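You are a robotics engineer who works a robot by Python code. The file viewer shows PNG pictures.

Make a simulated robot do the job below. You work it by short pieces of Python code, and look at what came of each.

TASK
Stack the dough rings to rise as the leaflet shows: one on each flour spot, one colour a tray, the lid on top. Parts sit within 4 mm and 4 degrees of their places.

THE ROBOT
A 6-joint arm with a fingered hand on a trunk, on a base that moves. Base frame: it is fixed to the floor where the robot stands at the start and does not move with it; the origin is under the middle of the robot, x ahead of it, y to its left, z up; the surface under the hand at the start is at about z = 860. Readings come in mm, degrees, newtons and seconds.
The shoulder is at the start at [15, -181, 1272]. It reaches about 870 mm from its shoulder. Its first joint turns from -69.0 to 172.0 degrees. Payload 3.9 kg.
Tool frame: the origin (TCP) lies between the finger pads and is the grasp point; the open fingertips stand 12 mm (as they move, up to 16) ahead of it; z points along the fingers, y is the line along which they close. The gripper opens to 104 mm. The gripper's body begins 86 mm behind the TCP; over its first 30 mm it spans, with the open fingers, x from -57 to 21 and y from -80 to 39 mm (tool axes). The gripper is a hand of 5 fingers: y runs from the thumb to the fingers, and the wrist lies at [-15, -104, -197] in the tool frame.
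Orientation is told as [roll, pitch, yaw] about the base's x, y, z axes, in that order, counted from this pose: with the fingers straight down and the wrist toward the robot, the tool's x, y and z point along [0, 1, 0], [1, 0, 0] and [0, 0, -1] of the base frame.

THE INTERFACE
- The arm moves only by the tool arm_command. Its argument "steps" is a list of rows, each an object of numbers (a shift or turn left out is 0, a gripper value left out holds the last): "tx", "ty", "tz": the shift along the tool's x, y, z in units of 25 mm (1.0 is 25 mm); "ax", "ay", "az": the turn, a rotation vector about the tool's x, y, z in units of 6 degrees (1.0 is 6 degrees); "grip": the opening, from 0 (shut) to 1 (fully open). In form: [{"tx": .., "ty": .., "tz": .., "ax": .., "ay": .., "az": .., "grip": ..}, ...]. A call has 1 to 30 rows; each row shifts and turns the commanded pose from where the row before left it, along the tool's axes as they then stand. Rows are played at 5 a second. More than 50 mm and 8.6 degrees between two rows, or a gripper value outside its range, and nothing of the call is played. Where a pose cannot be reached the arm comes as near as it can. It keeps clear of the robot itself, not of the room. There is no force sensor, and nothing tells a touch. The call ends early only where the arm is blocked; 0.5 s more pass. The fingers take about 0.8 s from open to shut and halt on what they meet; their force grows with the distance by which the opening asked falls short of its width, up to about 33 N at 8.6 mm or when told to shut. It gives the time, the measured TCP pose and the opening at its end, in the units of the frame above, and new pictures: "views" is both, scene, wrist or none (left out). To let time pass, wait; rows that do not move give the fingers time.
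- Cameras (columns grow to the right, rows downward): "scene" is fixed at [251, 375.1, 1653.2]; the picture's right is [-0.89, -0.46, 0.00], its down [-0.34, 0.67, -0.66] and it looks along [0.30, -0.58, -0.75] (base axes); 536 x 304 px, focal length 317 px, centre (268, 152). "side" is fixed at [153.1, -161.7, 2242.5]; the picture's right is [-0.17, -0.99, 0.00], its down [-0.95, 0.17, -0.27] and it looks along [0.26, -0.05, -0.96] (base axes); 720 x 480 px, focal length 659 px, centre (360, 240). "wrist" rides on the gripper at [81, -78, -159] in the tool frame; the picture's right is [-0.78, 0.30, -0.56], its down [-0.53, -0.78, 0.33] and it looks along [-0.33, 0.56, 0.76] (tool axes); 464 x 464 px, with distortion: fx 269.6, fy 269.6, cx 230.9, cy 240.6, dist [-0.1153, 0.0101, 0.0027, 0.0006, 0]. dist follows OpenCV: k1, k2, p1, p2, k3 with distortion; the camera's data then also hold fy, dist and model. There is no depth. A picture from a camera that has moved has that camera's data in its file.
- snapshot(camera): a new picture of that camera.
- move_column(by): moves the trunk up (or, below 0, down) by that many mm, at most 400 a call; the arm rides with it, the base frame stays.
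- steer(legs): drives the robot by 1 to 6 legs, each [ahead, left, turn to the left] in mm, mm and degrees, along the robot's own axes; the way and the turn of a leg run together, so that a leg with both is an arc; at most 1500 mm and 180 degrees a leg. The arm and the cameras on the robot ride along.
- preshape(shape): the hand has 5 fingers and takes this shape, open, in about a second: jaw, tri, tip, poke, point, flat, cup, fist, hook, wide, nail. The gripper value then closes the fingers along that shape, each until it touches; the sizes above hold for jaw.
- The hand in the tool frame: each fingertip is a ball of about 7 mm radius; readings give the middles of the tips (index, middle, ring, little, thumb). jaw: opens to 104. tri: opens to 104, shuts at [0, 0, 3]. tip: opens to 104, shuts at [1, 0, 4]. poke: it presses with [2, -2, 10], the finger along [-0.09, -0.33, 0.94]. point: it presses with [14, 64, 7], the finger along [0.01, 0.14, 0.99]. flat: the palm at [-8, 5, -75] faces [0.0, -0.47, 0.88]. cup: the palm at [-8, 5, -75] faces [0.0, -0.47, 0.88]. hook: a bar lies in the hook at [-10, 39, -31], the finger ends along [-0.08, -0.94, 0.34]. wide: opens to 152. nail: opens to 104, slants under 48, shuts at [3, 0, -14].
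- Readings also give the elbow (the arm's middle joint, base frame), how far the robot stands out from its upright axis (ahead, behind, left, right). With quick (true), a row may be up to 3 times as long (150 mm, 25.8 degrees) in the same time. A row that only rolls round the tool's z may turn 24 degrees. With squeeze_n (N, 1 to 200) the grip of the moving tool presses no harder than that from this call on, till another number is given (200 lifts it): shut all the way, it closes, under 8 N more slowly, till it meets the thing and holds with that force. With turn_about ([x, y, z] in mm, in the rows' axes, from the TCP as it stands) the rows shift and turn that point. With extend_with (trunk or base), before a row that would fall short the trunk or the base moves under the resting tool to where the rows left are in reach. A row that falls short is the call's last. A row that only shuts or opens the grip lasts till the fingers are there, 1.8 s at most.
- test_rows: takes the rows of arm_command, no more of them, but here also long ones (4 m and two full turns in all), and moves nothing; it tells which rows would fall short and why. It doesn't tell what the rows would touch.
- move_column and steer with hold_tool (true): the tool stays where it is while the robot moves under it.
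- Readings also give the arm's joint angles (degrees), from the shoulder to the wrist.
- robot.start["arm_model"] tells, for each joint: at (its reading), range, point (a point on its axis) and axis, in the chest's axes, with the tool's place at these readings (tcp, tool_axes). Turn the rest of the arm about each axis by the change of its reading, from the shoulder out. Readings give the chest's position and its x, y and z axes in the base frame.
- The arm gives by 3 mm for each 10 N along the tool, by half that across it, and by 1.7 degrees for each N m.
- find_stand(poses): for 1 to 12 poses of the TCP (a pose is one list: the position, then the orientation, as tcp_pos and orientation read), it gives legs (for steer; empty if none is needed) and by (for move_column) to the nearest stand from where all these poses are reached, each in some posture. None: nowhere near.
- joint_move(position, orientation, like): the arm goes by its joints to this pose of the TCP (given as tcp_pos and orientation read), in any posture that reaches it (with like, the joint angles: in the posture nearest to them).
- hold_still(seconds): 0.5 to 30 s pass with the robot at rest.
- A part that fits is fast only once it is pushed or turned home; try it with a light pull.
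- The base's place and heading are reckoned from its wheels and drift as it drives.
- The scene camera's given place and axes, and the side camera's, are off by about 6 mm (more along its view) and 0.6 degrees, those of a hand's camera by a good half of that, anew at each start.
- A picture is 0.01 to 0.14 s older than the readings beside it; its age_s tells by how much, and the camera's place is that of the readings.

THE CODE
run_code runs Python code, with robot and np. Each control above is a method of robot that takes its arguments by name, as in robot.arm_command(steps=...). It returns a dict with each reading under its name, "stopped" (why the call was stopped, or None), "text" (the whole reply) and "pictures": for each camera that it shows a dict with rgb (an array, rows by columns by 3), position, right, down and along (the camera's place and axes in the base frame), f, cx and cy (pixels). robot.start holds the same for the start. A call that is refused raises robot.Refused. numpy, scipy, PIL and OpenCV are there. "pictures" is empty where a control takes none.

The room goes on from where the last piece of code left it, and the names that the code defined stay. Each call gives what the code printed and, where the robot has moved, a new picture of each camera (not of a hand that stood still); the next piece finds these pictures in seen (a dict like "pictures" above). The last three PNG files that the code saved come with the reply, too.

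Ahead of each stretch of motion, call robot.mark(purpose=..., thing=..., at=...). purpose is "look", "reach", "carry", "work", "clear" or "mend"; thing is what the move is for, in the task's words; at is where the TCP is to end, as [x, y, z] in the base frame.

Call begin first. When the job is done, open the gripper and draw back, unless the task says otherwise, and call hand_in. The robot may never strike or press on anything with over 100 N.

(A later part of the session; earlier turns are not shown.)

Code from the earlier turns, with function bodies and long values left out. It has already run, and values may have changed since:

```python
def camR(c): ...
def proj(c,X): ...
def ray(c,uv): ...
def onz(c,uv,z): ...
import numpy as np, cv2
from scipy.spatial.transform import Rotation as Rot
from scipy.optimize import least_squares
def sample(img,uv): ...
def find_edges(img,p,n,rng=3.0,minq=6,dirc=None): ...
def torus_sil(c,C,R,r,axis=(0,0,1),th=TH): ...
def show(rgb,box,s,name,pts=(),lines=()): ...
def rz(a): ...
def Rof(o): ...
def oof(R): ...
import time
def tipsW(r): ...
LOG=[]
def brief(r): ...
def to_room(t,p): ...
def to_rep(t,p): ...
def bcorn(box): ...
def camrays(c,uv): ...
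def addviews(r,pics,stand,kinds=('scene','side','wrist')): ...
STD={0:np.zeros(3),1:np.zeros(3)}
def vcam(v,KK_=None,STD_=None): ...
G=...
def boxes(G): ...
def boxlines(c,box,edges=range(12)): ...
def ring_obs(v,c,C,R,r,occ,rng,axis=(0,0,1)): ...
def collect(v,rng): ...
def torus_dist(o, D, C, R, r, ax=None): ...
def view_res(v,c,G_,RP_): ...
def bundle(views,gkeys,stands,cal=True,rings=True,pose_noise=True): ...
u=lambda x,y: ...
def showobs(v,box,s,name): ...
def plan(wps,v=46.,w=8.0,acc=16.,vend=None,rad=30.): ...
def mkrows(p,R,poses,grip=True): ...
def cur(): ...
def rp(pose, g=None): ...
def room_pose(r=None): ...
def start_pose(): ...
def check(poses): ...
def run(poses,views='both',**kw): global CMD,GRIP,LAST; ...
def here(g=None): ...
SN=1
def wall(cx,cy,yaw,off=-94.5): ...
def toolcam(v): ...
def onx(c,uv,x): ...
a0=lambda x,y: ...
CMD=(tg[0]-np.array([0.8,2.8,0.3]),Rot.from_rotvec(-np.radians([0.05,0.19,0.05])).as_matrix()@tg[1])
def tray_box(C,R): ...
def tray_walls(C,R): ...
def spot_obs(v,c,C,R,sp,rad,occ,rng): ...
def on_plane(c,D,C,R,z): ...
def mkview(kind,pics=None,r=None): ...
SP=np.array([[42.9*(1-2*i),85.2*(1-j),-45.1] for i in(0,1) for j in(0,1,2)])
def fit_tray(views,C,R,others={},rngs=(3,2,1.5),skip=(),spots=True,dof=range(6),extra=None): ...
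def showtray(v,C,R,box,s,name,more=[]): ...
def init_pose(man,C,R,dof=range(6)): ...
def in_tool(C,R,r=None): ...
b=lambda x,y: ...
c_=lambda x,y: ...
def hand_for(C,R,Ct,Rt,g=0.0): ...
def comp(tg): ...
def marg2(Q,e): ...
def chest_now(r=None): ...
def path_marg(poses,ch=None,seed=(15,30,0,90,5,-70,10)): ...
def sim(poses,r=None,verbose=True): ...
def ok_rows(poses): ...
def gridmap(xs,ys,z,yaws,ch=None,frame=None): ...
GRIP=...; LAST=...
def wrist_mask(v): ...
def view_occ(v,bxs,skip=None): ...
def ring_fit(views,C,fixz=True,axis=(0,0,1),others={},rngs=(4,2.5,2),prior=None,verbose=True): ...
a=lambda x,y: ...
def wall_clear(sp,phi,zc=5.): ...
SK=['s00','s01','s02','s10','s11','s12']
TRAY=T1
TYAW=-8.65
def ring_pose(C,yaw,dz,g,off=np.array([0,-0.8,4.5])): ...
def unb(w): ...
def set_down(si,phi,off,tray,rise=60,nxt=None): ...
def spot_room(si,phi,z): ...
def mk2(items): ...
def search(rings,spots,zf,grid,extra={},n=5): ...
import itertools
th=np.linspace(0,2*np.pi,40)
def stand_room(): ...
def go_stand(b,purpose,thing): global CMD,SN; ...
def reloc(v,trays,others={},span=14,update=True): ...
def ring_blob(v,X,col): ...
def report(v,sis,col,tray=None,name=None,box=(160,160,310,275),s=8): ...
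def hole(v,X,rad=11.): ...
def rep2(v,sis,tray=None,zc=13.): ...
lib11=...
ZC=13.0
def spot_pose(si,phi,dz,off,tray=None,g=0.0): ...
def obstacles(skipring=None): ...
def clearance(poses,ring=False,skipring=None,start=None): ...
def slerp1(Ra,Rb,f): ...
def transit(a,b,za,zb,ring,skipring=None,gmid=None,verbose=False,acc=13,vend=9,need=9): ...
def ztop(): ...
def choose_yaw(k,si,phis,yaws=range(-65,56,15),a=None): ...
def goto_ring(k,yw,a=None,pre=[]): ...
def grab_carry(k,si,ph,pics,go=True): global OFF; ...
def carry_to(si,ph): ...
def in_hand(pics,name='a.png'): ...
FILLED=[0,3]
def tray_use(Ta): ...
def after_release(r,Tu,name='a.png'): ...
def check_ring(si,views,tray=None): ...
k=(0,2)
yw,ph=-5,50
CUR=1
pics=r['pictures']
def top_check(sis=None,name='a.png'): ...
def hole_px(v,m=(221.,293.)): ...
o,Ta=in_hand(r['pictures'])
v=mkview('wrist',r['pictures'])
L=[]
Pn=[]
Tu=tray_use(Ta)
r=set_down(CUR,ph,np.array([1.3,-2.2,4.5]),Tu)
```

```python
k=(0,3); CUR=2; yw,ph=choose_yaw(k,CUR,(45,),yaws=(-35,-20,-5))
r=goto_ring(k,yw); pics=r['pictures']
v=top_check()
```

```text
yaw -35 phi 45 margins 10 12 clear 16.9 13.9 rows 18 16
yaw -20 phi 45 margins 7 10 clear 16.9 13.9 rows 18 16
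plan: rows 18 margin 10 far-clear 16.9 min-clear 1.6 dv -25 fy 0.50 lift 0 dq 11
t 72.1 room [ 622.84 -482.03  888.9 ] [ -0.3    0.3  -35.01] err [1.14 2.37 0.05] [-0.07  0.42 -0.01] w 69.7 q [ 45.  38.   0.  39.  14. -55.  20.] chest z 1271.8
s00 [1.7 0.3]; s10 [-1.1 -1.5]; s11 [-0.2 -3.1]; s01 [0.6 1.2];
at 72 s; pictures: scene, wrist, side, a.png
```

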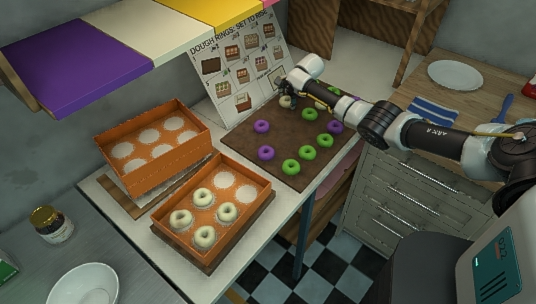

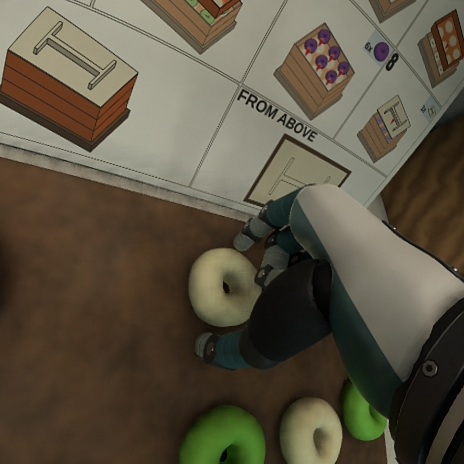

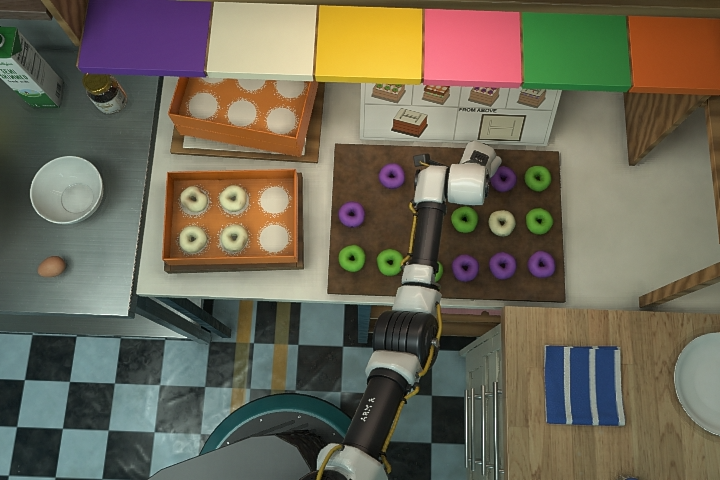

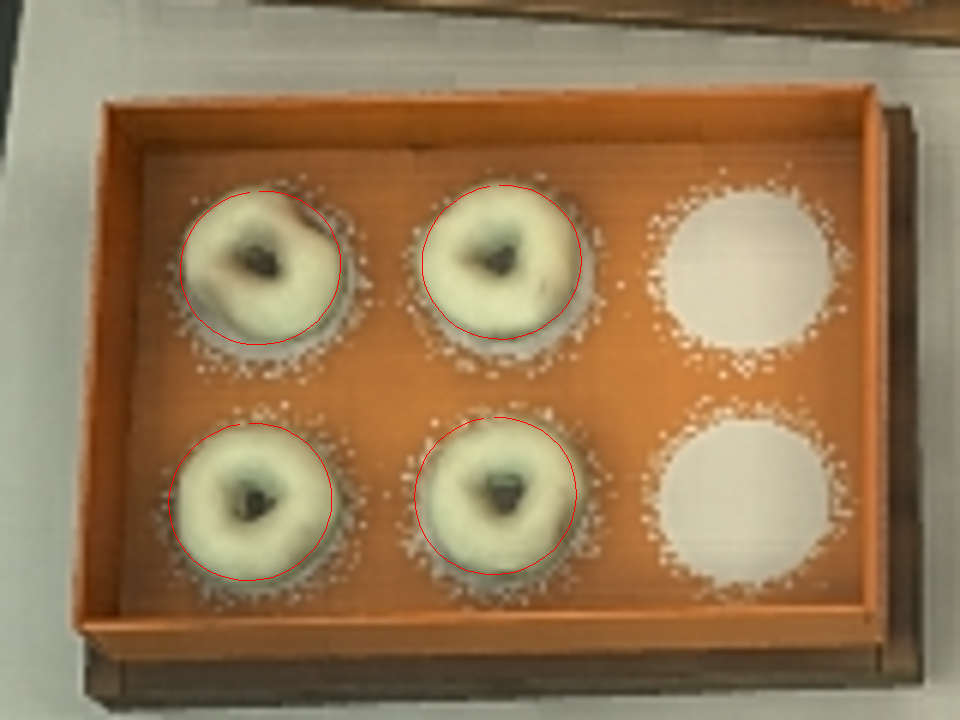

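```python
exec(lib11[lib11.index('def grab_carry'):lib11.index('def carry_to')].replace('np.abs(d)<1.0','np.abs(d)<2.3'))
BIAS=np.array([1.0,1.8,0.0])
r=grab_carry(k,CUR,ph,pics)
o,Ta=in_hand(r['pictures']); print(hole_px(mkview('wrist',r['pictures'])))
```

```text
ring vs map [2.53 2.08] in tool [1.4  0.31 1.74] n 32 w 69.7
t 74.8 room [ 623.25 -482.63  887.7 ] [ -0.4    0.2  -35.01] err [ 1.54  1.77 -1.15] [-0.21  0.39 -0.01] w 45.4 q [ 45.  38.   0.  40.  14. -55.  20.] chest z 1271.7
plan: rows 16 margin 12 far-clear 13.5 min-clear 10.8 dv -25 fy 0.50 lift 0 dq 12
t 78.9 room [632.4  -62.95 930.1 ] [ 0.    0.2  36.19] err [1.66 1.33 0.1 ] [-0.12  0.16 -0.16] w 44.9 q [ 38.  10.   0.  81.  25. -85. -25.] chest z 1270.9
tray [601.01  27.55 941.4 ] rpy [ 0.    0.   -8.66] res 0.4 150 inl 0.98
in hand [ 0.32 -0.92  5.99] n 27 tips mid [-0.2 -0.8  3.9] w 44.9
[227.78 283.46]
at 79 s; pictures: scene, wrist, side, a.png
```

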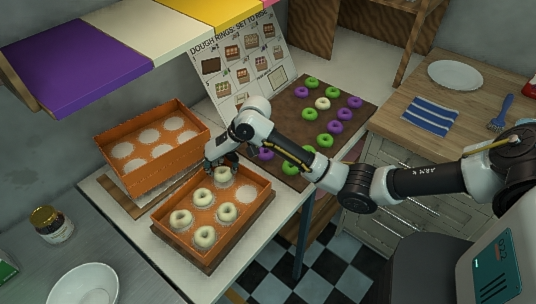

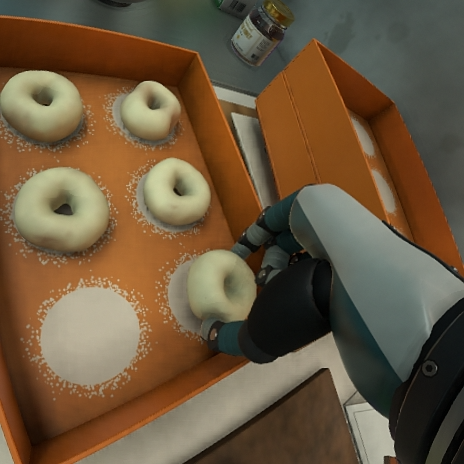

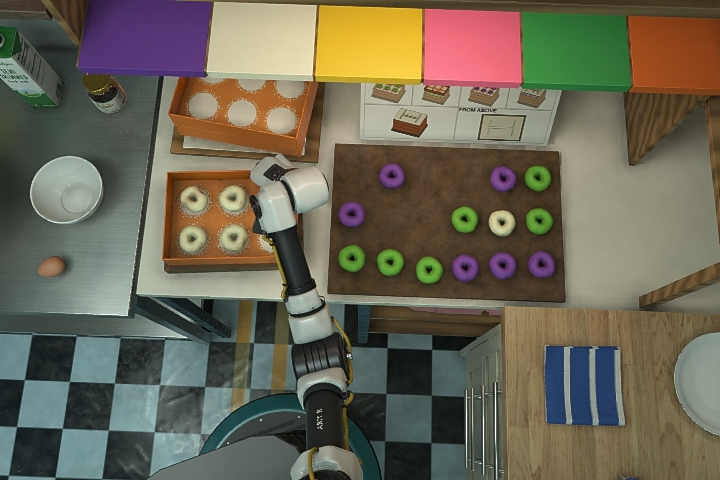

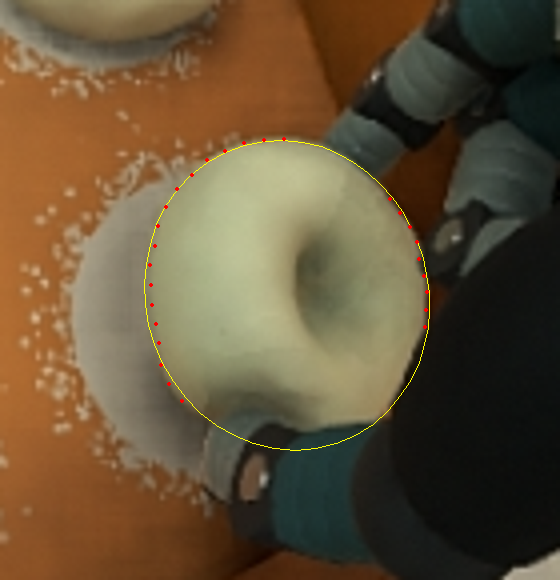

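```python
Tu=tray_use(Ta); r=set_down(CUR,ph,np.array([1.3,-1.4,3.5]),Tu); after_release(r,Tu,'b.png')
exec(lib11[lib11.index('def goto_ring'):lib11.index('def grab_carry')].replace('-.8,3.5','-.8,4.8'))
exec(lib11[lib11.index('def grab_carry'):lib11.index('def carry_to')].replace('np.abs(d)<1.0','np.abs(d)<2.3').replace('o[2]-3.3','o[2]-4.5'))
k=(1,4); CUR=5; yw,ph=choose_yaw(k,CUR,(45,),yaws=(-65,-50,-35,-20,-5,10,25))
```

```text
t 80.6 room [631.91 -64.06 913.6 ] [ 0.    0.2  36.19] err [1.11 0.76 0.2 ] [-0.23  0.32 -0.32] w 65.2 q [ 37.  10.   0.  80.  25. -82. -26.] chest z 1270.9
s02 off [-1.   0.3] n [27]
yaw -50 phi 45 margins 13 13 clear 11.1 13.8 rows 18 17
yaw 10 phi 45 margins 13 12 clear 11.1 13.8 rows 17 17
yaw -65 phi 45 margins 22 17 clear 11.8 14.5 rows 20 19
at 81 s; pictures: scene, wrist, side, b.png
```

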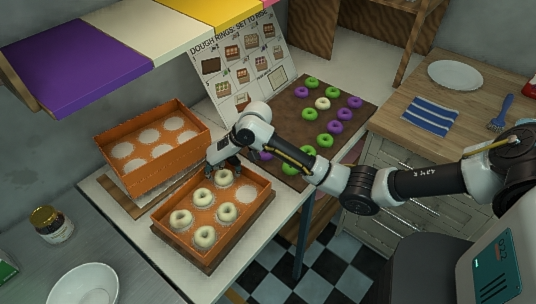

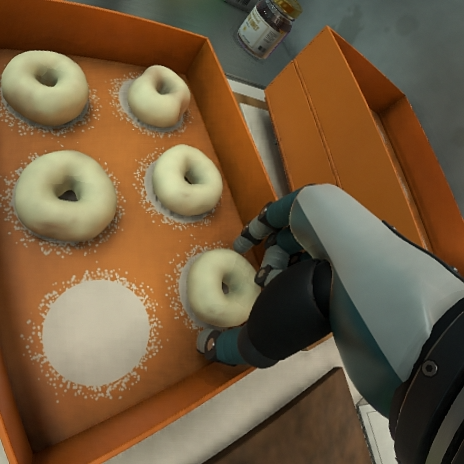

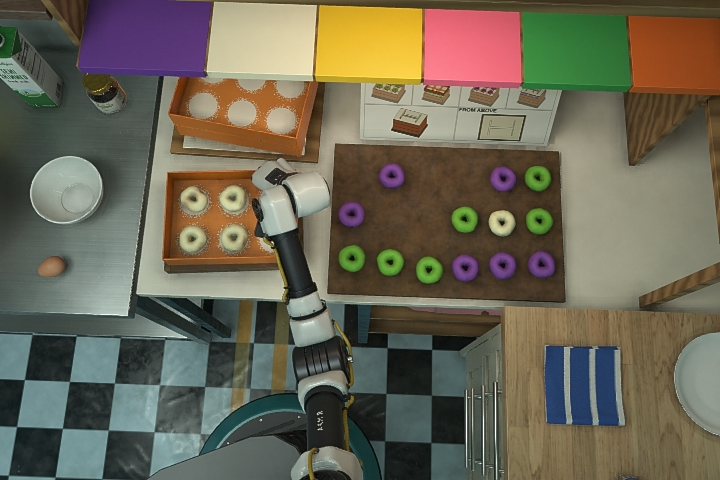

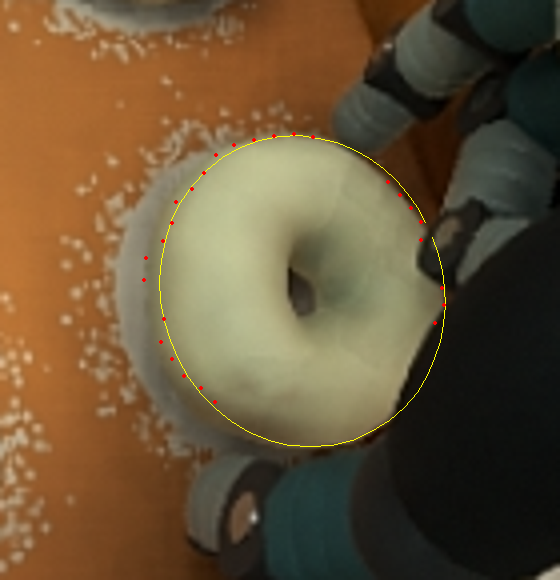

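```python
yw=10
r=goto_ring(k,yw); pics=r['pictures']; v=top_check(name=None)
r=grab_carry(k,CUR,ph,pics)
o,Ta=in_hand(r['pictures']); print(hole_px(mkview('wrist',r['pictures'])))
```

```text
plan: rows 17 margin 12 far-clear 11.1 min-clear 2.1 dv 0 fy 0.50 lift 0 dq 8
t 85.1 room [ 498.18 -531.38  892.4 ] [-0.2   0.5  10.09] err [1.24 3.83 0.45] [-0.28  0.46  0.09] w 71.9 q [ 14.  65.   0.  57.  82. -57. -36.] chest z 1271.4
s00 [1.7 0.3]; s10 [-1.1 -1.4]; s11 [-0.2 -3.1]; s01 [0.5 1.2]; s02 [-0.8 -0.4]; 
ring vs map [1.14 0.46] in tool [-1.69 -0.13  5.26] n 29 w 71.9
t 87.7 room [ 498.38 -531.37  892.5 ] [-0.2   0.4  10.09] err [1.44 3.83 0.55] [-0.26  0.36  0.09] w 45.4 q [ 14.  65.   0.  57.  82. -57. -36.] chest z 1271.4
plan: rows 18 margin 12 far-clear 13.8 min-clear 10.8 dv 25 fy 0.70 lift 0 dq 9
t 92.6 room [544.93 -52.25 929.9 ] [ 0.1   0.4  36.29] err [-1.   -0.84 -0.1 ] [-0.15  0.38 -0.06] w 43.9 q [ 24.   9.   0. 104.  24. -93. -19.] chest z 1270.9
tray [600.98  28.9  941.18] rpy [ 0.   0.  -8.7] res 0.35 121 inl 0.85
in hand [ 2.66 -0.68  5.99] n 22 tips mid [ 0.   -0.45  3.5 ] w 43.9
[227.72 285.2 ]
at 93 s; pictures: scene, wrist, side, a.png
```

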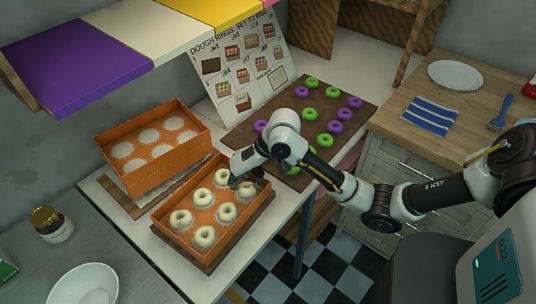

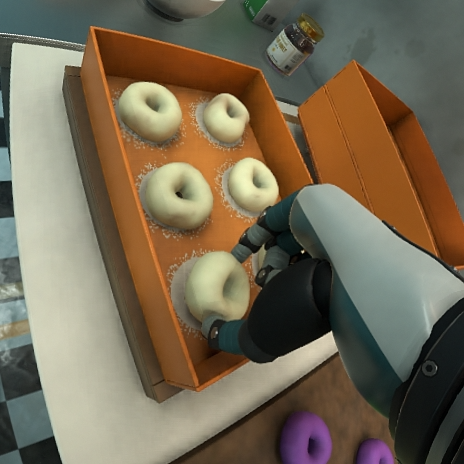

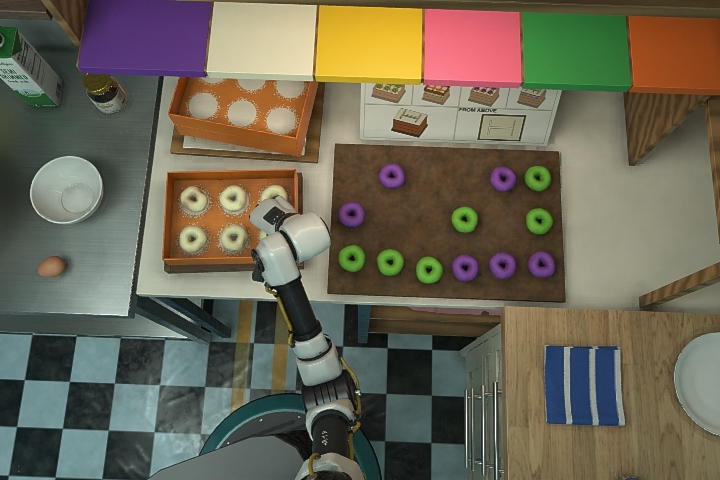

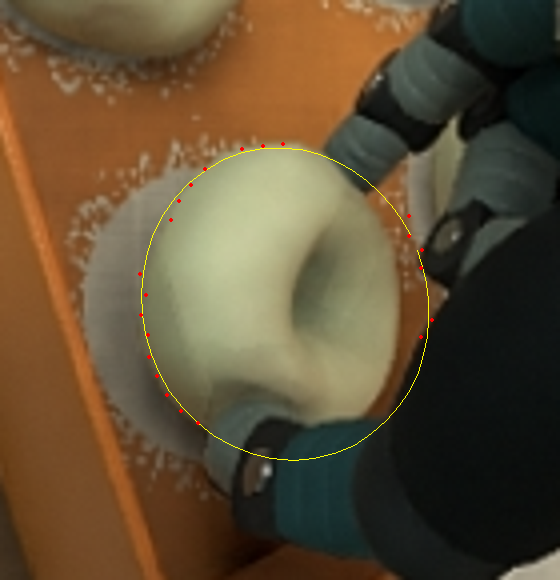

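```python
Tu=tray_use(Ta); r=set_down(CUR,ph,np.array([-0.9,-1.4,5.5]),Tu); after_release(r,Tu,'b.png')
```

```text
t 94.3 room [547.29 -45.93 915.  ] [ 0.2   0.   36.39] err [-0.02  1.34 -0.6 ] [ 0.01  0.5  -0.02] w 62.9 q [ 23.   8.   0. 102.  23. -90. -20.] chest z 1270.8
s12 off [0.1 3.6] n [26]
at 94 s; pictures: scene, wrist, side, b.png
```

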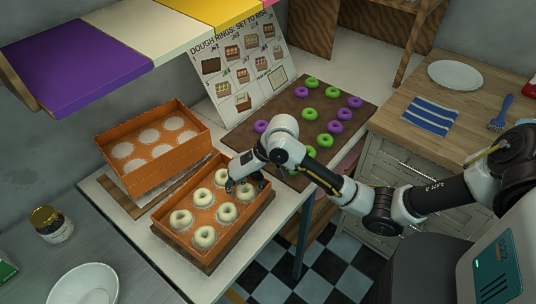

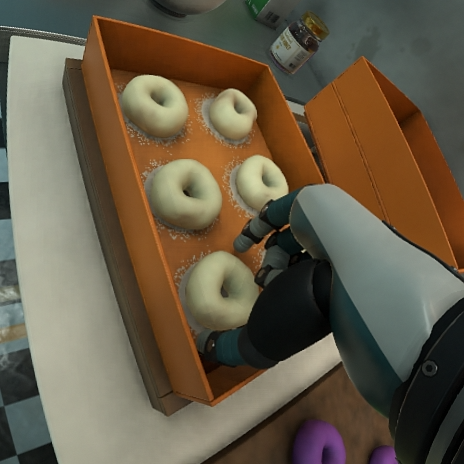

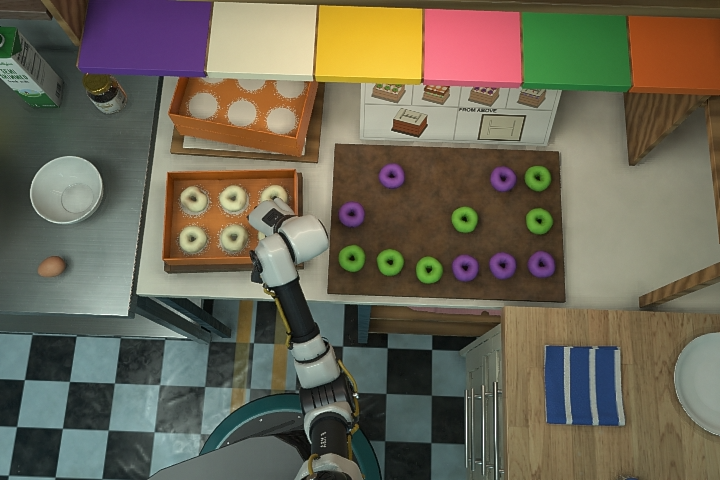

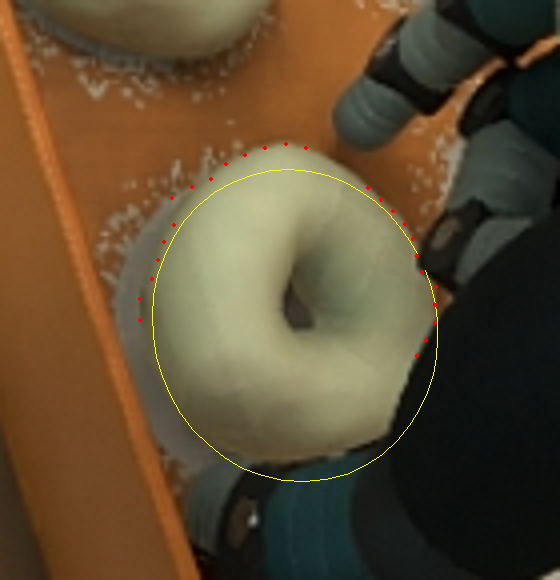

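```python
c0=LAST['pictures']['wrist']; print(c0['position'],seen['wrist']['position'])
sn=robot.snapshot(camera='wrist'); print(sn['pictures']['wrist']['position'],[k for k in sn])
# camera in the tool frame, from all logged pictures
A=[];Bm=[]
for r_ in LOG:
    if 'wrist' in r_.get('pictures',{}):
        c=r_['pictures']['wrist']; R=Rof(r_['orientation']); A.append(R.T@(c['position']-r_['tcp_pos'])); Bm.append(camR(c)@R)
A=np.array(A); print(A.mean(0),A.std(0)); CAMP=A.mean(0); CAMR=Rot.from_matrix(np.array(Bm)).mean().as_matrix(); print(np.degrees((Rot.from_matrix(np.array(Bm))*Rot.from_matrix(CAMR).inv()).magnitude()).max())
def settle(t=0.8):
    global LAST
    time.sleep(t); pics=robot.snapshot(camera='wrist')['pictures']; c=pics['wrist']; R=camR(c).T@CAMR; p=c['position']-R@CAMP
    d=p-LAST['tcp_pos']; LAST=dict(LAST); LAST['tcp_pos']=p.tolist(); LAST['orientation']=oof(R).tolist(); LAST['pictures']=pics
    print('settled by',d.round(1),'err',(p-CMD[0]).round(1)); return pics
pics=settle()
vs=[mkview('scene'),mkview('wrist',pics)]
Ta=fit_tray([vs[1]],*TRAY,dof=(0,1,2,5),skip=(0,1,2,3),spots=[]); check_ring(5,vs[1:]); check_ring(5,vs[:1]); rep2(vs[0],[0,1,2,3,4,5],zc=ZC+4)
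```

```text
[ 435.8  -33.7 1075.2] [ 435.8  -33.7 1075.2]
[ 435.8  -33.7 1075.2] ['stopped', 'text', 'taken', 'pictures']
[  80.79  -79.15 -158.88] [0.99 0.77 0.72]
0.20518687906499394
settled by [0.4 1.  1. ] err [0.4 2.4 0.4]
tray [601.1   29.1  942.24] rpy [ 0.    0.   -8.66] res 0.35 125 inl 0.88
s12 off [0.3 4.3] n [26]
s12 off [2.3 1.5] n [34]
s00 [ 2.5 -2.9]; s01 [-0.  1.]; s02 [-1.2 -1.7]; s10 [-2.7 -1.5]; s11 [-1.7 -4.1]; s12 [0.7 1.6];
at 94 s; pictures: none, as the robot has not moved
```

```python
sh=np.array([r_['shape']=='tip' for r_ in LOG if 'wrist' in r_.get('pictures',{})]); print(A[sh].mean(0),A[~sh].mean(0),sh.sum()); CAMP=A[sh].mean(0)
recent=[r_ for r_ in LOG if 'wrist' in r_.get('pictures',{}) and r_['time_s']>55 and r_['tcp_pos'][1]>-100]
WV=[]
import io,contextlib
for r_ in recent:
    v=mkview('wrist',r_['pictures'],r_)
    with contextlib.redirect_stdout(io.StringIO()): Ta_=fit_tray([v],*TRAY,dof=(0,1,2,5),skip=(0,1,2,3),spots=[5] if r_['time_s']<85 else [])
    c=vcam(v); Rr=TRAY[1]@Ta_[1].T; c2=dict(c); c2['position']=Rr@(c['position']-Ta_[0])+TRAY[0]
    for a in ('right','down','along'): c2[a]=Rr@c[a]
    WV.append((r_['time_s'],v,c2))
def sil2(v,c,X,rng):
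    p,n=torus_sil(c,X,G['rR'],G['rr']); img=v['rgb'].astype(float)+8; s=img.sum(2,keepdims=True); ch=np.dstack([(img[...,1]-img[...,0])/s[...,0]*900,(img[...,1]-img[...,2])/s[...,0]*900])
    e,ok,m=find_edges(ch,p,n,rng,10,dirc=(-1,0)); out=sample(ch,e+2.5*n); ok&=out[:,0]<-90
    return e,ok
for si in (3,4,1,0):
    X=TRAY[0]+TRAY[1]@(SP[si]+[0,0,ZC]); Y=X.copy()
    use=[(v,c) for t_,v,c in WV if t_>{3:50,4:60,1:70,0:50}[si]]+[(w_,vcam(w_)) for w_ in (mkview('side'),mkview('scene'))]
    for rng in (5,3,2.5):
        O=[]
        for v,c in use:
            e,ok=sil2(v,c,Y,rng if v['kind']=='wrist' else 2)
            if v['kind']=='wrist': pp=np.clip(e.astype(int),0,463); ok&=~wrist_mask(v)[pp[:,1],pp[:,0]]
            if ok.sum()>4: O.append((c,ray(c,e[ok])))
        o=least_squares(lambda y:np.concatenate([torus_dist(c['position'],D,y[:3],G['rR'],G['rr']+y[3])*np.linalg.norm(y[:3]-c['position']) for c,D in O]+[[y[3]*8,(y[2]-X[2])*2]]),np.r_[Y,0],loss='soft_l1'); Y=o.x[:3]
    print(SK[si],TRAY[1].T@(Y-X),o.x[3].round(1),[len(D) for c,D in O],np.abs(o.fun).mean().round(2))
```

```text
[  80.9   -79.01 -158.75] [  80.35  -79.69 -159.4 ] 20
s10 [-1.17 -2.29 -2.87] 1.7 [8, 24, 9, 5, 16, 14, 25, 26, 37, 34] 0.78
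s11 [ 0.14 -2.85 -4.47] 1.6 [14, 15, 15, 12, 18, 13, 32, 34] 0.96
s01 [ 0.78  0.46 -1.04] 1.0 [27, 27, 24, 22, 25, 28] 0.67
s00 [1.84 0.75 0.05] 0.2 [9, 6, 25, 24, 27, 26, 24, 25, 27, 27] 0.95
at 94 s; pictures: none, as the robot has not moved
```

```python
def settle():
    global LAST
    pics=LAST['pictures'] if 'wrist' in LAST.get('pictures',{}) else robot.snapshot(camera='wrist')['pictures']
    c=pics['wrist']; R=camR(c).T@CAMR; p=c['position']-R@CAMP
    LAST=dict(LAST); LAST['tcp_pos']=p.tolist(); LAST['orientation']=oof(R).tolist(); LAST['pictures']=pics; return pics
BIAS=np.array([0.9,1.6,0.1])
ph=70; CUR=4; FILLED.remove(4)
tg=unb(spot_pose(4,ph,0,np.array([0.,0,4.5]),(TRAY[0]+TRAY[1]@[0.1,-2.0,0],TRAY[1]),0.63))
p,R=start_pose()
pl=plan([here(),(p+[0,0,46],R,0.63),(tg[0]+[0,0,46],tg[1],0.63),tg],rad=18,acc=13,vend=9); Q,m=sim(pl); FILLED.append(4); cl,_=clearance([here()]+pl); print(cl.round(0))
if m.min()>3 and ok_rows(pl):
    robot.mark(purpose='mend',thing='cream ring',at=[float(x) for x in tg[0]])
    r=run(pl,views='wrist'); pics=settle(); vA=mkview('wrist',pics); print(r['fingertips'])
    Ta=fit_tray([vA],*TRAY,dof=(0,1,2,5),skip=(0,1,2,3),spots=[]); p,Rh=room_pose(); print('hand vs spot, tray frame',Ta[1].T@(p-Ta[0])-SP[4])
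    T=np.array([to_room(STD[SN],x) for x in tipsW(LAST)]); c=vcam(vA)
    show(vA['rgb'],(150,215,290,380),5,'a.png',lines=[(torus_sil(c,Ta[0]+Ta[1]@(SP[4]+[0,0,ZC]),G['rR'],G['rr'])[0],'yellow')])
```

```text
rows 10 margin 13.1 at 9 [ 32.   1.   0.  91.  29. -96. -42.] maxdq 5.8 end [ 32.   1.   0.  91.  29. -96. -42.]
[-1. -0.  1.  2.  5. 10. 13. 15. 17. 19. 21. 22. 23. 24. 25. 26. 26. 25. 24. 23. 21. 18. 14. 10.  6.  4.  2.  1.  0.  0.  0.]
t 96.7 room [557.75  33.34 915.4 ] [ 0.3   0.2  61.19] err [0.34 3.19 1.  ] [-0.03  0.36 -0.16] w 64.8 q [ 32.  -0.   0.  91.  28. -96. -42.] chest z 1271.2
[[-0.3, 39.9, 4.3], [-7.6, -3.6, -47.9], [-25.2, -6.9, -55.7], [-36.0, -8.1, -62.3], [0.2, -41.0, 2.9]]
tray [599.18  25.43 942.03] rpy [ 0.    0.   -8.67] res 0.26 81 inl 0.98
hand vs spot, tray frame [ 0.15  0.49 18.24]
at 97 s; pictures: scene, wrist, side, a.png
```

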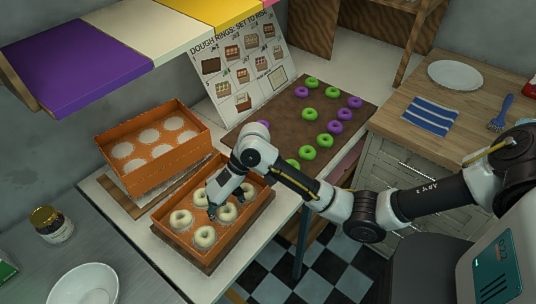

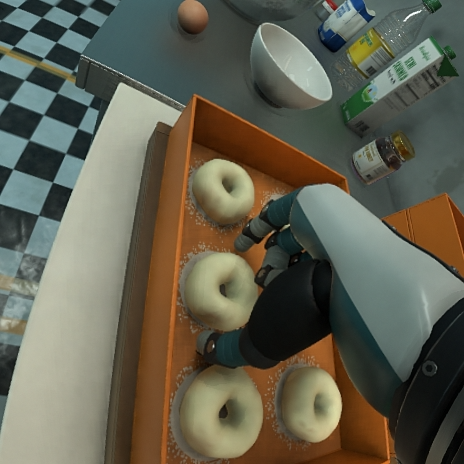

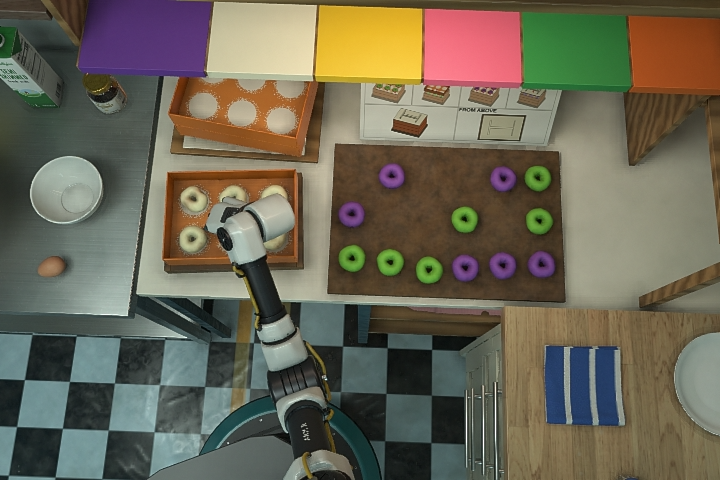

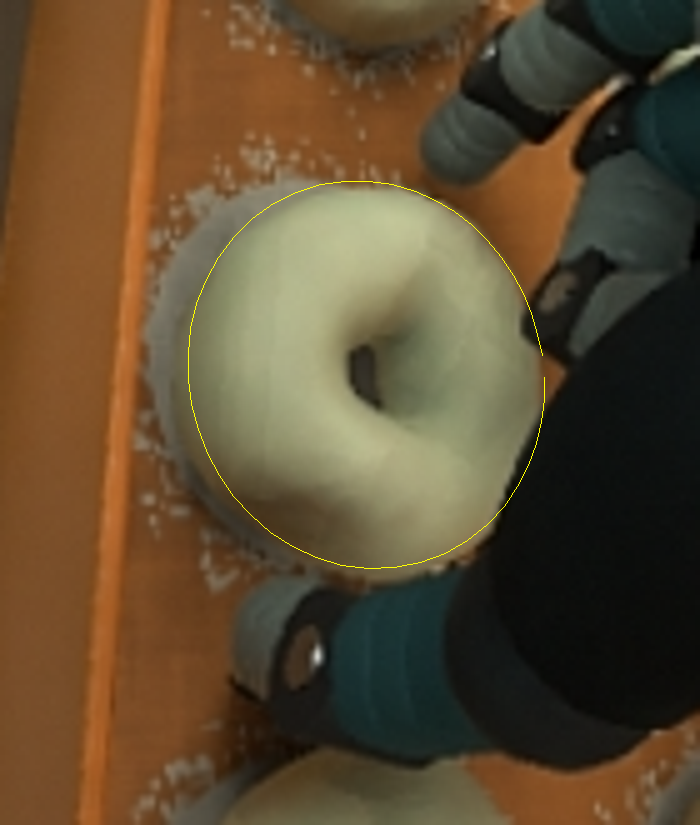

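```python
def ring_shift(vA,TA_,vB,TB_,si):
    out=[]
    for v,T in ((vA,TA_),(vB,TB_)):
        X=T[0]+T[1]@(SP[si]+[0,0,ZC]); c=vcam(v); m=hole_px(v,proj(c,X)[0]); out.append(T[1].T@(onz(c,m,X[2])[0]-X))
    print('hole before/after',out[0][:2].round(1),out[1][:2].round(1),'shift',(out[1]-out[0])[:2].round(1))
sA=mkview('scene'); TaA=Ta
p,R=start_pose(); tg=(p+R@[0,7,0],R,GRIP)
robot.mark(purpose='mend',thing='cream ring',at=[float(x) for x in tg[0]])
r=run(plan([here(),tg],v=4,acc=4)); pics=settle(); vB=mkview('wrist',pics)
Ta=fit_tray([vB],*TRAY,dof=(0,1,2,5),skip=(0,1,2,3),spots=[]); p,Rh=room_pose(); print('hand vs spot',Ta[1].T@(p-Ta[0])-SP[4])
ring_shift(vA,TaA,vB,Ta,4); rep2(sA,[4],zc=ZC+4); rep2(mkview('scene',robot.snapshot(camera='scene')['pictures']),[4],zc=ZC+4)
show(vB['rgb'],(150,215,290,380),5,'a.png',lines=[(torus_sil(vcam(vB),Ta[0]+Ta[1]@(SP[4]+[0,0,ZC]),G['rR'],G['rr'])[0],'yellow')])
```

```text
t 97.8 room [560.93  36.86 913.4 ] [ 0.3   0.2  61.19] err [ 0.15  0.57 -1.  ] [-0.03  0.36 -0.16] w 64.8 q [ 33.  -1.   0.  89.  27. -96. -42.] chest z 1271.2
tray [599.73  25.43 942.95] rpy [ 0.    0.   -8.61] res 0.24 79 inl 0.97
hand vs spot [ 2.03  7.31 16.55]
hole before/after [-1.  -0.4] [-1.4  0.1] shift [-0.4  0.5]
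s11 [-0.4 -3.8]; 
s11 [-0.  -4.1];
at 98 s; pictures: scene, wrist, side, a.png
```

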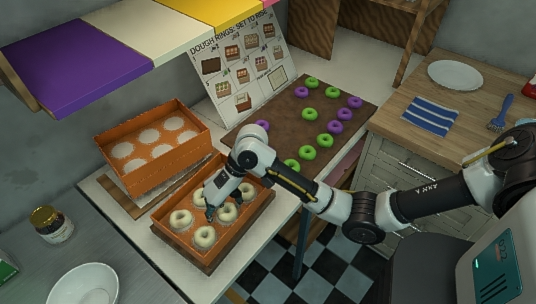

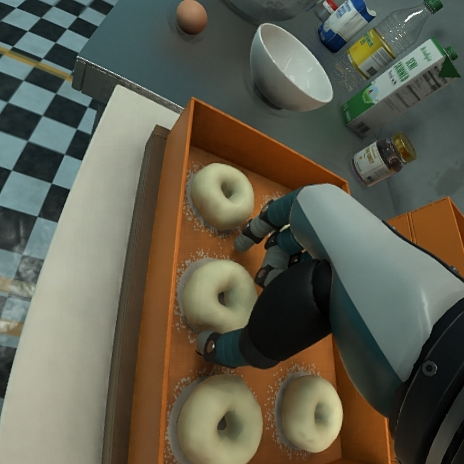

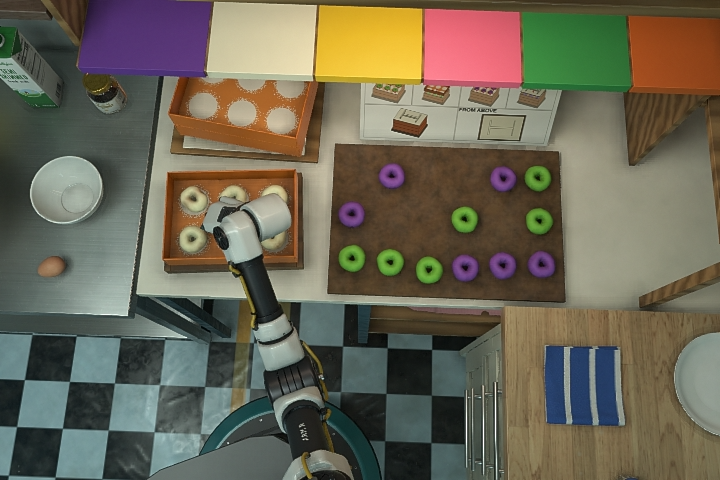

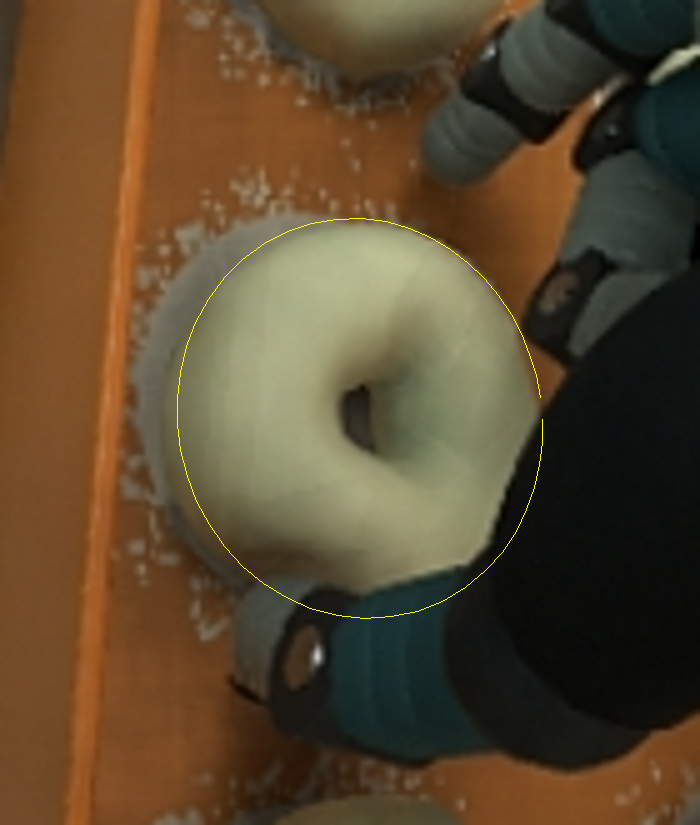

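```python
c=vcam(vB); th=np.linspace(0,2*np.pi,60)
def spotline(c,T,si): return proj(c,T[0]+(SP[si]+30.5*np.c_[np.cos(th),np.sin(th),0*th])@T[1].T)
show(vB['rgb'],(150,140,300,464),4,'a.png',lines=[(spotline(c,Ta,si),'cyan') for si in (3,4,5)]+[(spotline(c,TRAY,si),'red') for si in (3,4,5)]+[(l,'cyan') for l in boxlines(c,tray_box(*Ta))])
```

```text
at 98 s; pictures: a.png
```

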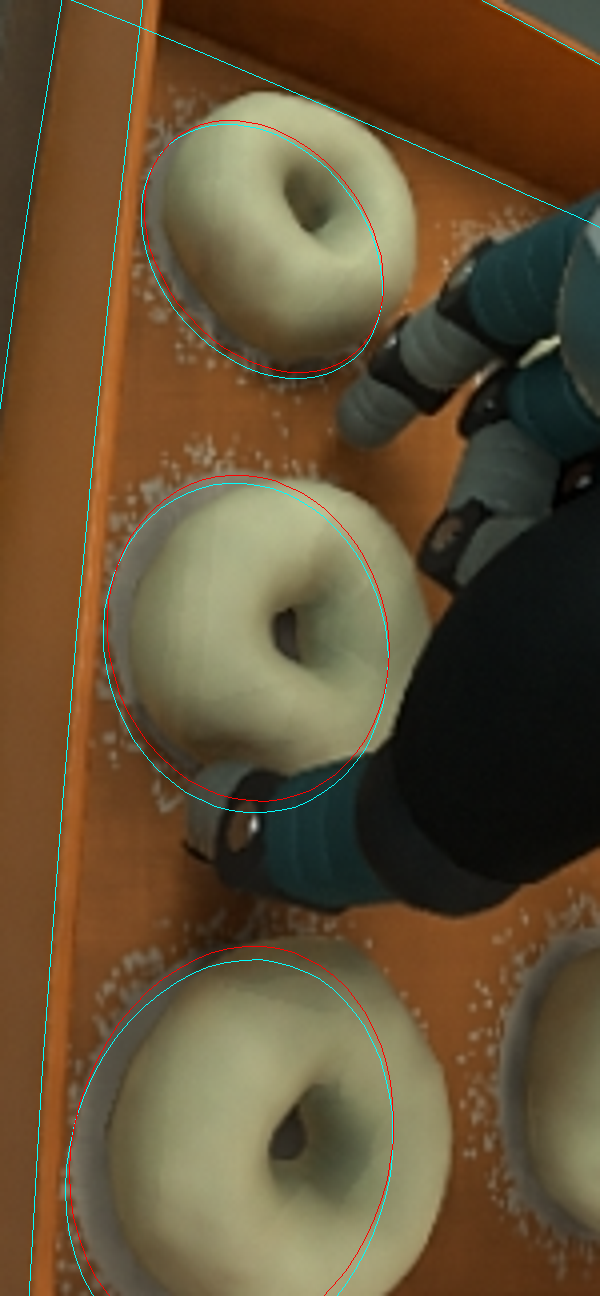

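```python
p,R=start_pose(); tg=(p+R@[0.5,3.6,0],R,GRIP)
robot.mark(purpose='mend',thing='cream ring',at=[float(x) for x in tg[0]])
r=run([tg]); pics=settle(); vC=mkview('wrist',pics)
TaB=Ta; Ta=fit_tray([vC],*TRAY,dof=(0,1,2,5),skip=(0,1,2,3),spots=[]); p,Rh=room_pose(); print('hand vs spot',Ta[1].T@(p-Ta[0])-SP[4])
ring_shift(vA,TaA,vC,Ta,4); rep2(mkview('scene',robot.snapshot(camera='scene')['pictures']),[4],zc=ZC+4)
```

```text
t 98.4 room [562.59  42.77 912.8 ] [ 0.3   0.3  61.19] err [ 0.54  3.08 -1.6 ] [-0.12  0.41 -0.16] w 65.5 q [ 33.  -2.   0.  89.  27. -95. -42.] chest z 1271.2
tray [593.58  20.54 944.97] rpy [  0.     0.   -10.28] res 0.73 72 inl 0.78
hand vs spot [ 6.92 14.97 11.86]
hole before/after [-1.  -0.4] [0.7 3.8] shift [1.7 4.2]
s11 [-0.9 -2.4];
at 98 s; pictures: scene, wrist, side
```

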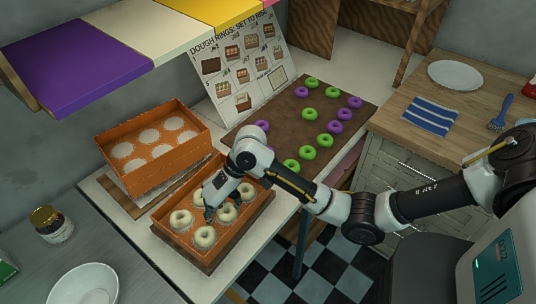

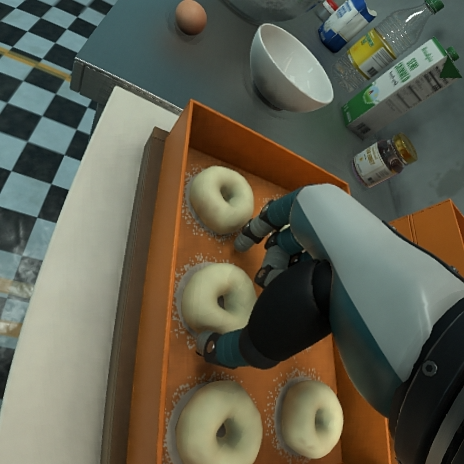

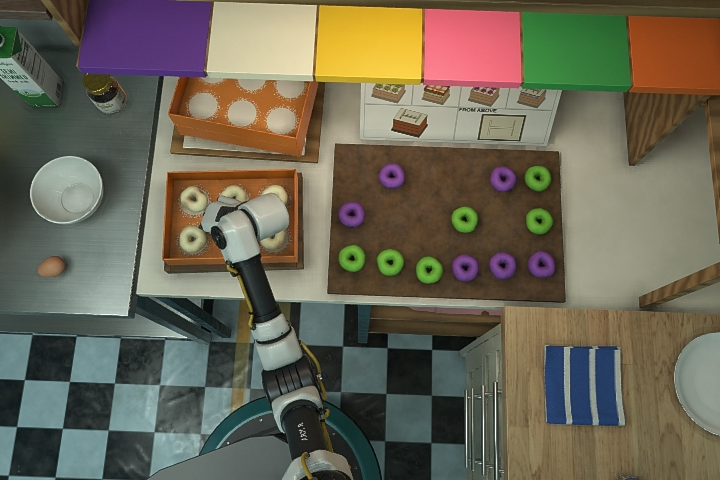

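```python
def patch_shift(vA,vB,X,half=10,zs=None):
    # shift (room xy) of a level patch round X between two views
    g=np.arange(-half,half+.01,.5); xx,yy=np.meshgrid(g,g); Pz=np.array(X)+np.stack([xx,yy,0*xx],-1).reshape(-1,3)
    a=sample(vA['rgb'],proj(vcam(vA),Pz)).sum(1); a=(a-a.mean())/a.std(); cB=vcam(vB)
    def cost(d): b=sample(vB['rgb'],proj(cB,Pz+[d[0],d[1],0])).sum(1); return (b-b.mean())/b.std()-a
    best=min(((np.sum(cost((dx,dy))**2),dx,dy) for dx in np.arange(-6,6.1,1) for dy in np.arange(-6,6.1,1))); o=least_squares(cost,best[1:],diff_step=None,x_scale=1)
    return TRAY[1][:2,:2].T@o.x
W_=lambda x,y,z:TRAY[0]+TRAY[1]@[x,y,z]
for vv in (vB,vC):
    print('ring',patch_shift(vA,vv,W_(-43,-2,-28)).round(1),'s12',patch_shift(vA,vv,W_(-43,-83,-28)).round(1),'s10',patch_shift(vA,vv,W_(-43,83,-28)).round(1),'specks',patch_shift(vA,vv,W_(-62,32,-45),7).round(1))
print('scene',patch_shift(sA,mkview('scene'),W_(-43,-2,-26),14).round(1))
```

```text
ring [1.  0.4] s12 [ 1.2 -0. ] s10 [0.9 0.7] specks [0.9 0.5]
ring [-0.9  0.3] s12 [-1.  -0.6] s10 [-1.3 -2. ] specks [-1.  -1.2]
scene [-0.3  1.4]
at 98 s; pictures: none, as the robot has not moved
```

```python
p,R=start_pose(); a1=p+R@[0,1.9,0]; a2=p+R@[0,-4,0]
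robot.mark(purpose='mend',thing='cream ring',at=[float(x) for x in a1])
r=run([(a1,R,GRIP),(a1,R,GRIP)],views=None)
robot.mark(purpose='clear',thing='cream ring',at=[float(x) for x in a2+[0,0,62]])
r=run(plan([here(),(a2+[0,0,4],R,GRIP),(a2+[0,0,62],R,GRIP)],rad=3,acc=10,v=30),views=None)
print(patch_shift(sA,mkview('scene',robot.snapshot(camera='scene')['pictures']),W_(-43,-2,-26),14).round(1))
def spot_room(si,phi,z): X=TRAY[0]+TRAY[1]@SP[si]; return [X[0],X[1],z,0,0,TYAW+phi]
ex={'tray2':[[761,-8,1030,-1,-20,-11]],'tray2l':[[761,-8,980,-1,-20,-11]],'put2':[[511,45,961,-1,-20,3]],'put2h':[[511,45,1010,-1,-20,3]]}
L,out=search([(2,0),(2,1),(2,2)],[0,3,4],966,list(itertools.product((-20,10,40),(220,250,280),(2,6,10,14),(0,78))),ex)
L2,out2=search([(0,5),(1,3),(1,5)],[1,2,5],966,list(itertools.product((0,30,60),(0,30,60),(6,11,16),(0,40,78))))
```

```text
t 98.8 room [564.98  44.09 913.1 ] [ 0.3   0.2  61.19] err [ 2.01  2.71 -1.3 ] [-0.03  0.36 -0.16] w 65.5 q [ 34.  -2.   0.  88.  26. -95. -42.] chest z 1271.2
t 100.2 room [560.01  39.16 976.1 ] [ 0.3   0.2  61.19] err [-0.12  2.97 -0.3 ] [-0.03  0.36 -0.16] w 64.8 q [  37.   -1.    0.   94.   28. -104.  -38.] chest z 1271.2
[-0.8  2.7]
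(-20, 280, 10, 78) {'tray2': 18, 'tray2l': 13, 'put2': 16, 'put2h': 19, (2, 0): 36, (2, 1): 29, (2, 2): 11, 's00': 25, 's10': 22, 's11': 28}
(-20, 280, 2, 0) {'tray2': 15, 'tray2l': 12, 'put2': 10, 'put2h': 13, (2, 0): 33, (2, 1): 32, (2, 2): 26, 's00': 18, 's10': 12, 's11': 12}
(10, 280, 6, 78) {'tray2': 21, 'tray2l': 17, 'put2': 10, 'put2h': 12, (2, 0): 36, (2, 1): 32, (2, 2): 15, 's00': 21, 's10': 15, 's11': 24}
(40, 280, 6, 78) {'tray2': 23, 'tray2l': 22, 'put2': 10, 'put2h': 13, (2, 0): 28, (2, 1): 17, (2, 2): 9, 's00': 20, 's10': 14, 's11': 25}
(-20, 280, 6, 0) {'tray2': 19, 'tray2l': 16, 'put2': 15, 'put2h': 18, (2, 0): 27, (2, 1): 24, (2, 2): 8, 's00': 23, 's10': 12, 's11': 15}
   tray2 [18]
   tray2l [13]
   put2 [16]
   put2h [19]
   (2, 0) [29 36 28 19 12 12 18 22]
   (2, 1) [29 18  2 -9 -9  4 14  8]
   (2, 2) [11 -9 -9 -9 -3  8 -9 -9]
   s00 [12 25]
   s10 [ 3 22]
   s11 [11 13 28 24 15]
(30, 0, 16, 78) {(0, 5): 15, (1, 3): 23, (1, 5): 4, 's01': 14, 's02': 15, 's12': 5}
(0, 0, 11, 0) {(0, 5): 14, (1, 3): 24, (1, 5): 6, 's01': 11, 's02': 13, 's12': 4}
(0, 0, 11, 40) {(0, 5): 8, (1, 3): 31, (1, 5): 16, 's01': 11, 's02': 12, 's12': 3}
(0, 0, 16, 40) {(0, 5): 13, (1, 3): 23, (1, 5): 3, 's01': 17, 's02': 18, 's12': 10}
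(60, 30, 11, 40) {(0, 5): 18, (1, 3): 10, (1, 5): 2, 's01': 8, 's02': 13, 's12': 2}
   (0, 5) [12 15 15  8 -9 -9 -9 -9]
   (1, 3) [23  4 -9 -9 -9 -9 -9 -9]
   (1, 5) [-9 -9 -9 -9 -9 -9  4 -9]
   s01 [-4 -5  5  9 14]
   s02 [ 0 15]
   s12 [-9  5]
at 100 s; pictures: scene, wrist, side
```

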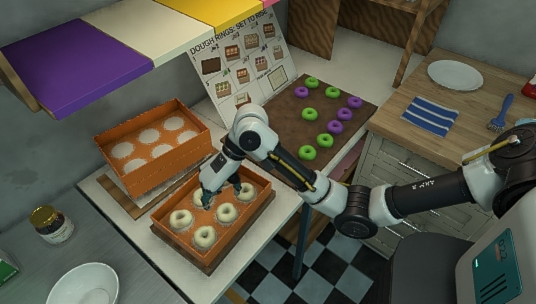

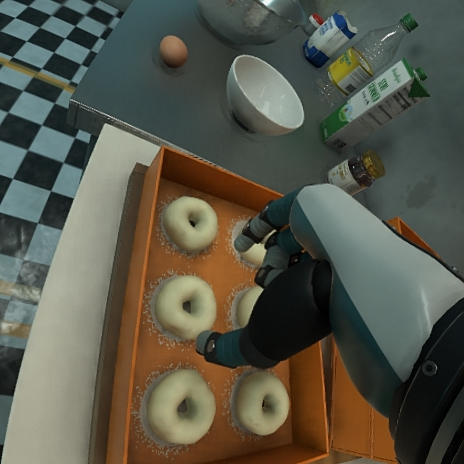

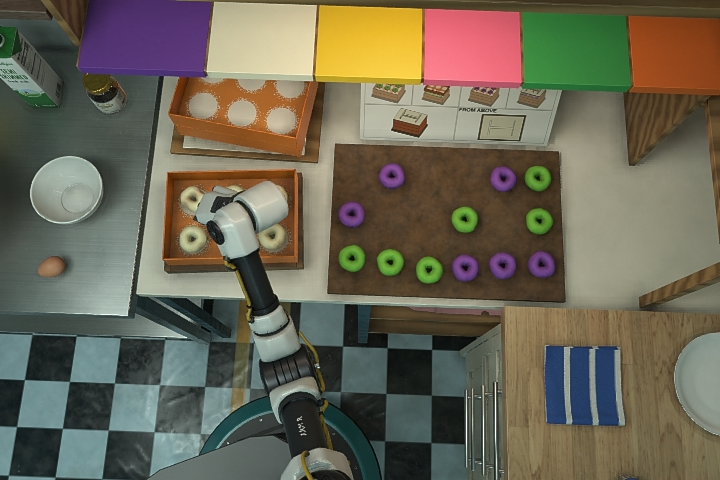

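```python
v=mkview('side'); rep2(v,[3,5],zc=ZC)
def drive(to,**kw):
    global LAST
    b=np.array(LAST['robot x, y, heading'],float); th=to[2]-b[2]
    v=rz(-(b[2]+th/2))[:2,:2]@(np.array(to[:2])-b[:2]); h=np.radians(th)/2
    if abs(h)>1e-4: v=v*h/np.sin(h)
    r=robot.steer(legs=[[float(v[0]),float(v[1]),float(th)]],**kw); LAST=r; LOG.append(r); brief(r); return r
def go_stand(b,purpose,thing,hold=False):
    global SN,CMD
    t=STD[SN]; tr=np.r_[to_rep(t,[b[0],b[1],0])[:2],b[2]-t[2]]; b0=np.array(LAST['robot x, y, heading'])
    mv=lambda p,b1:rz(b1[2]-b0[2])@(np.array(p)-[b0[0],b0[1],0])+[b1[0],b1[1],0]
    robot.mark(purpose=purpose,thing=thing,at=[float(x) for x in (LAST['tcp_pos'] if hold else mv(LAST['tcp_pos'],tr))])
    r=drive(tr,**(dict(hold_tool=True) if hold else {})); p1,R1=cur(); CMD=(p1-BIAS,R1)
    SN+=1; STD[SN]=STD[SN-1].copy(); return r
r=go_stand((-10,282,7),'reach','second tray',hold=True)
```

```text
s10 [-1.2 -1.2]; s12 [1.6 2.7]; 
{'stopped': None, 'time_s': 104.7, 'tcp_pos': [560.2, 25.0, 976.3], 'orientation': [0.4, 0.4, 61.4], 'gripper_width': 64.8, 'joint angles': [35.4, 28.0, 0.0, 91.1, 57.7, -100.3, -41.9], 'robot x, y, heading': [-8.1, 270.2, 6.9], 'chest position': [-28.5, 263.5, 1271.8]}
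at 105 s; pictures: scene, wrist, side
```

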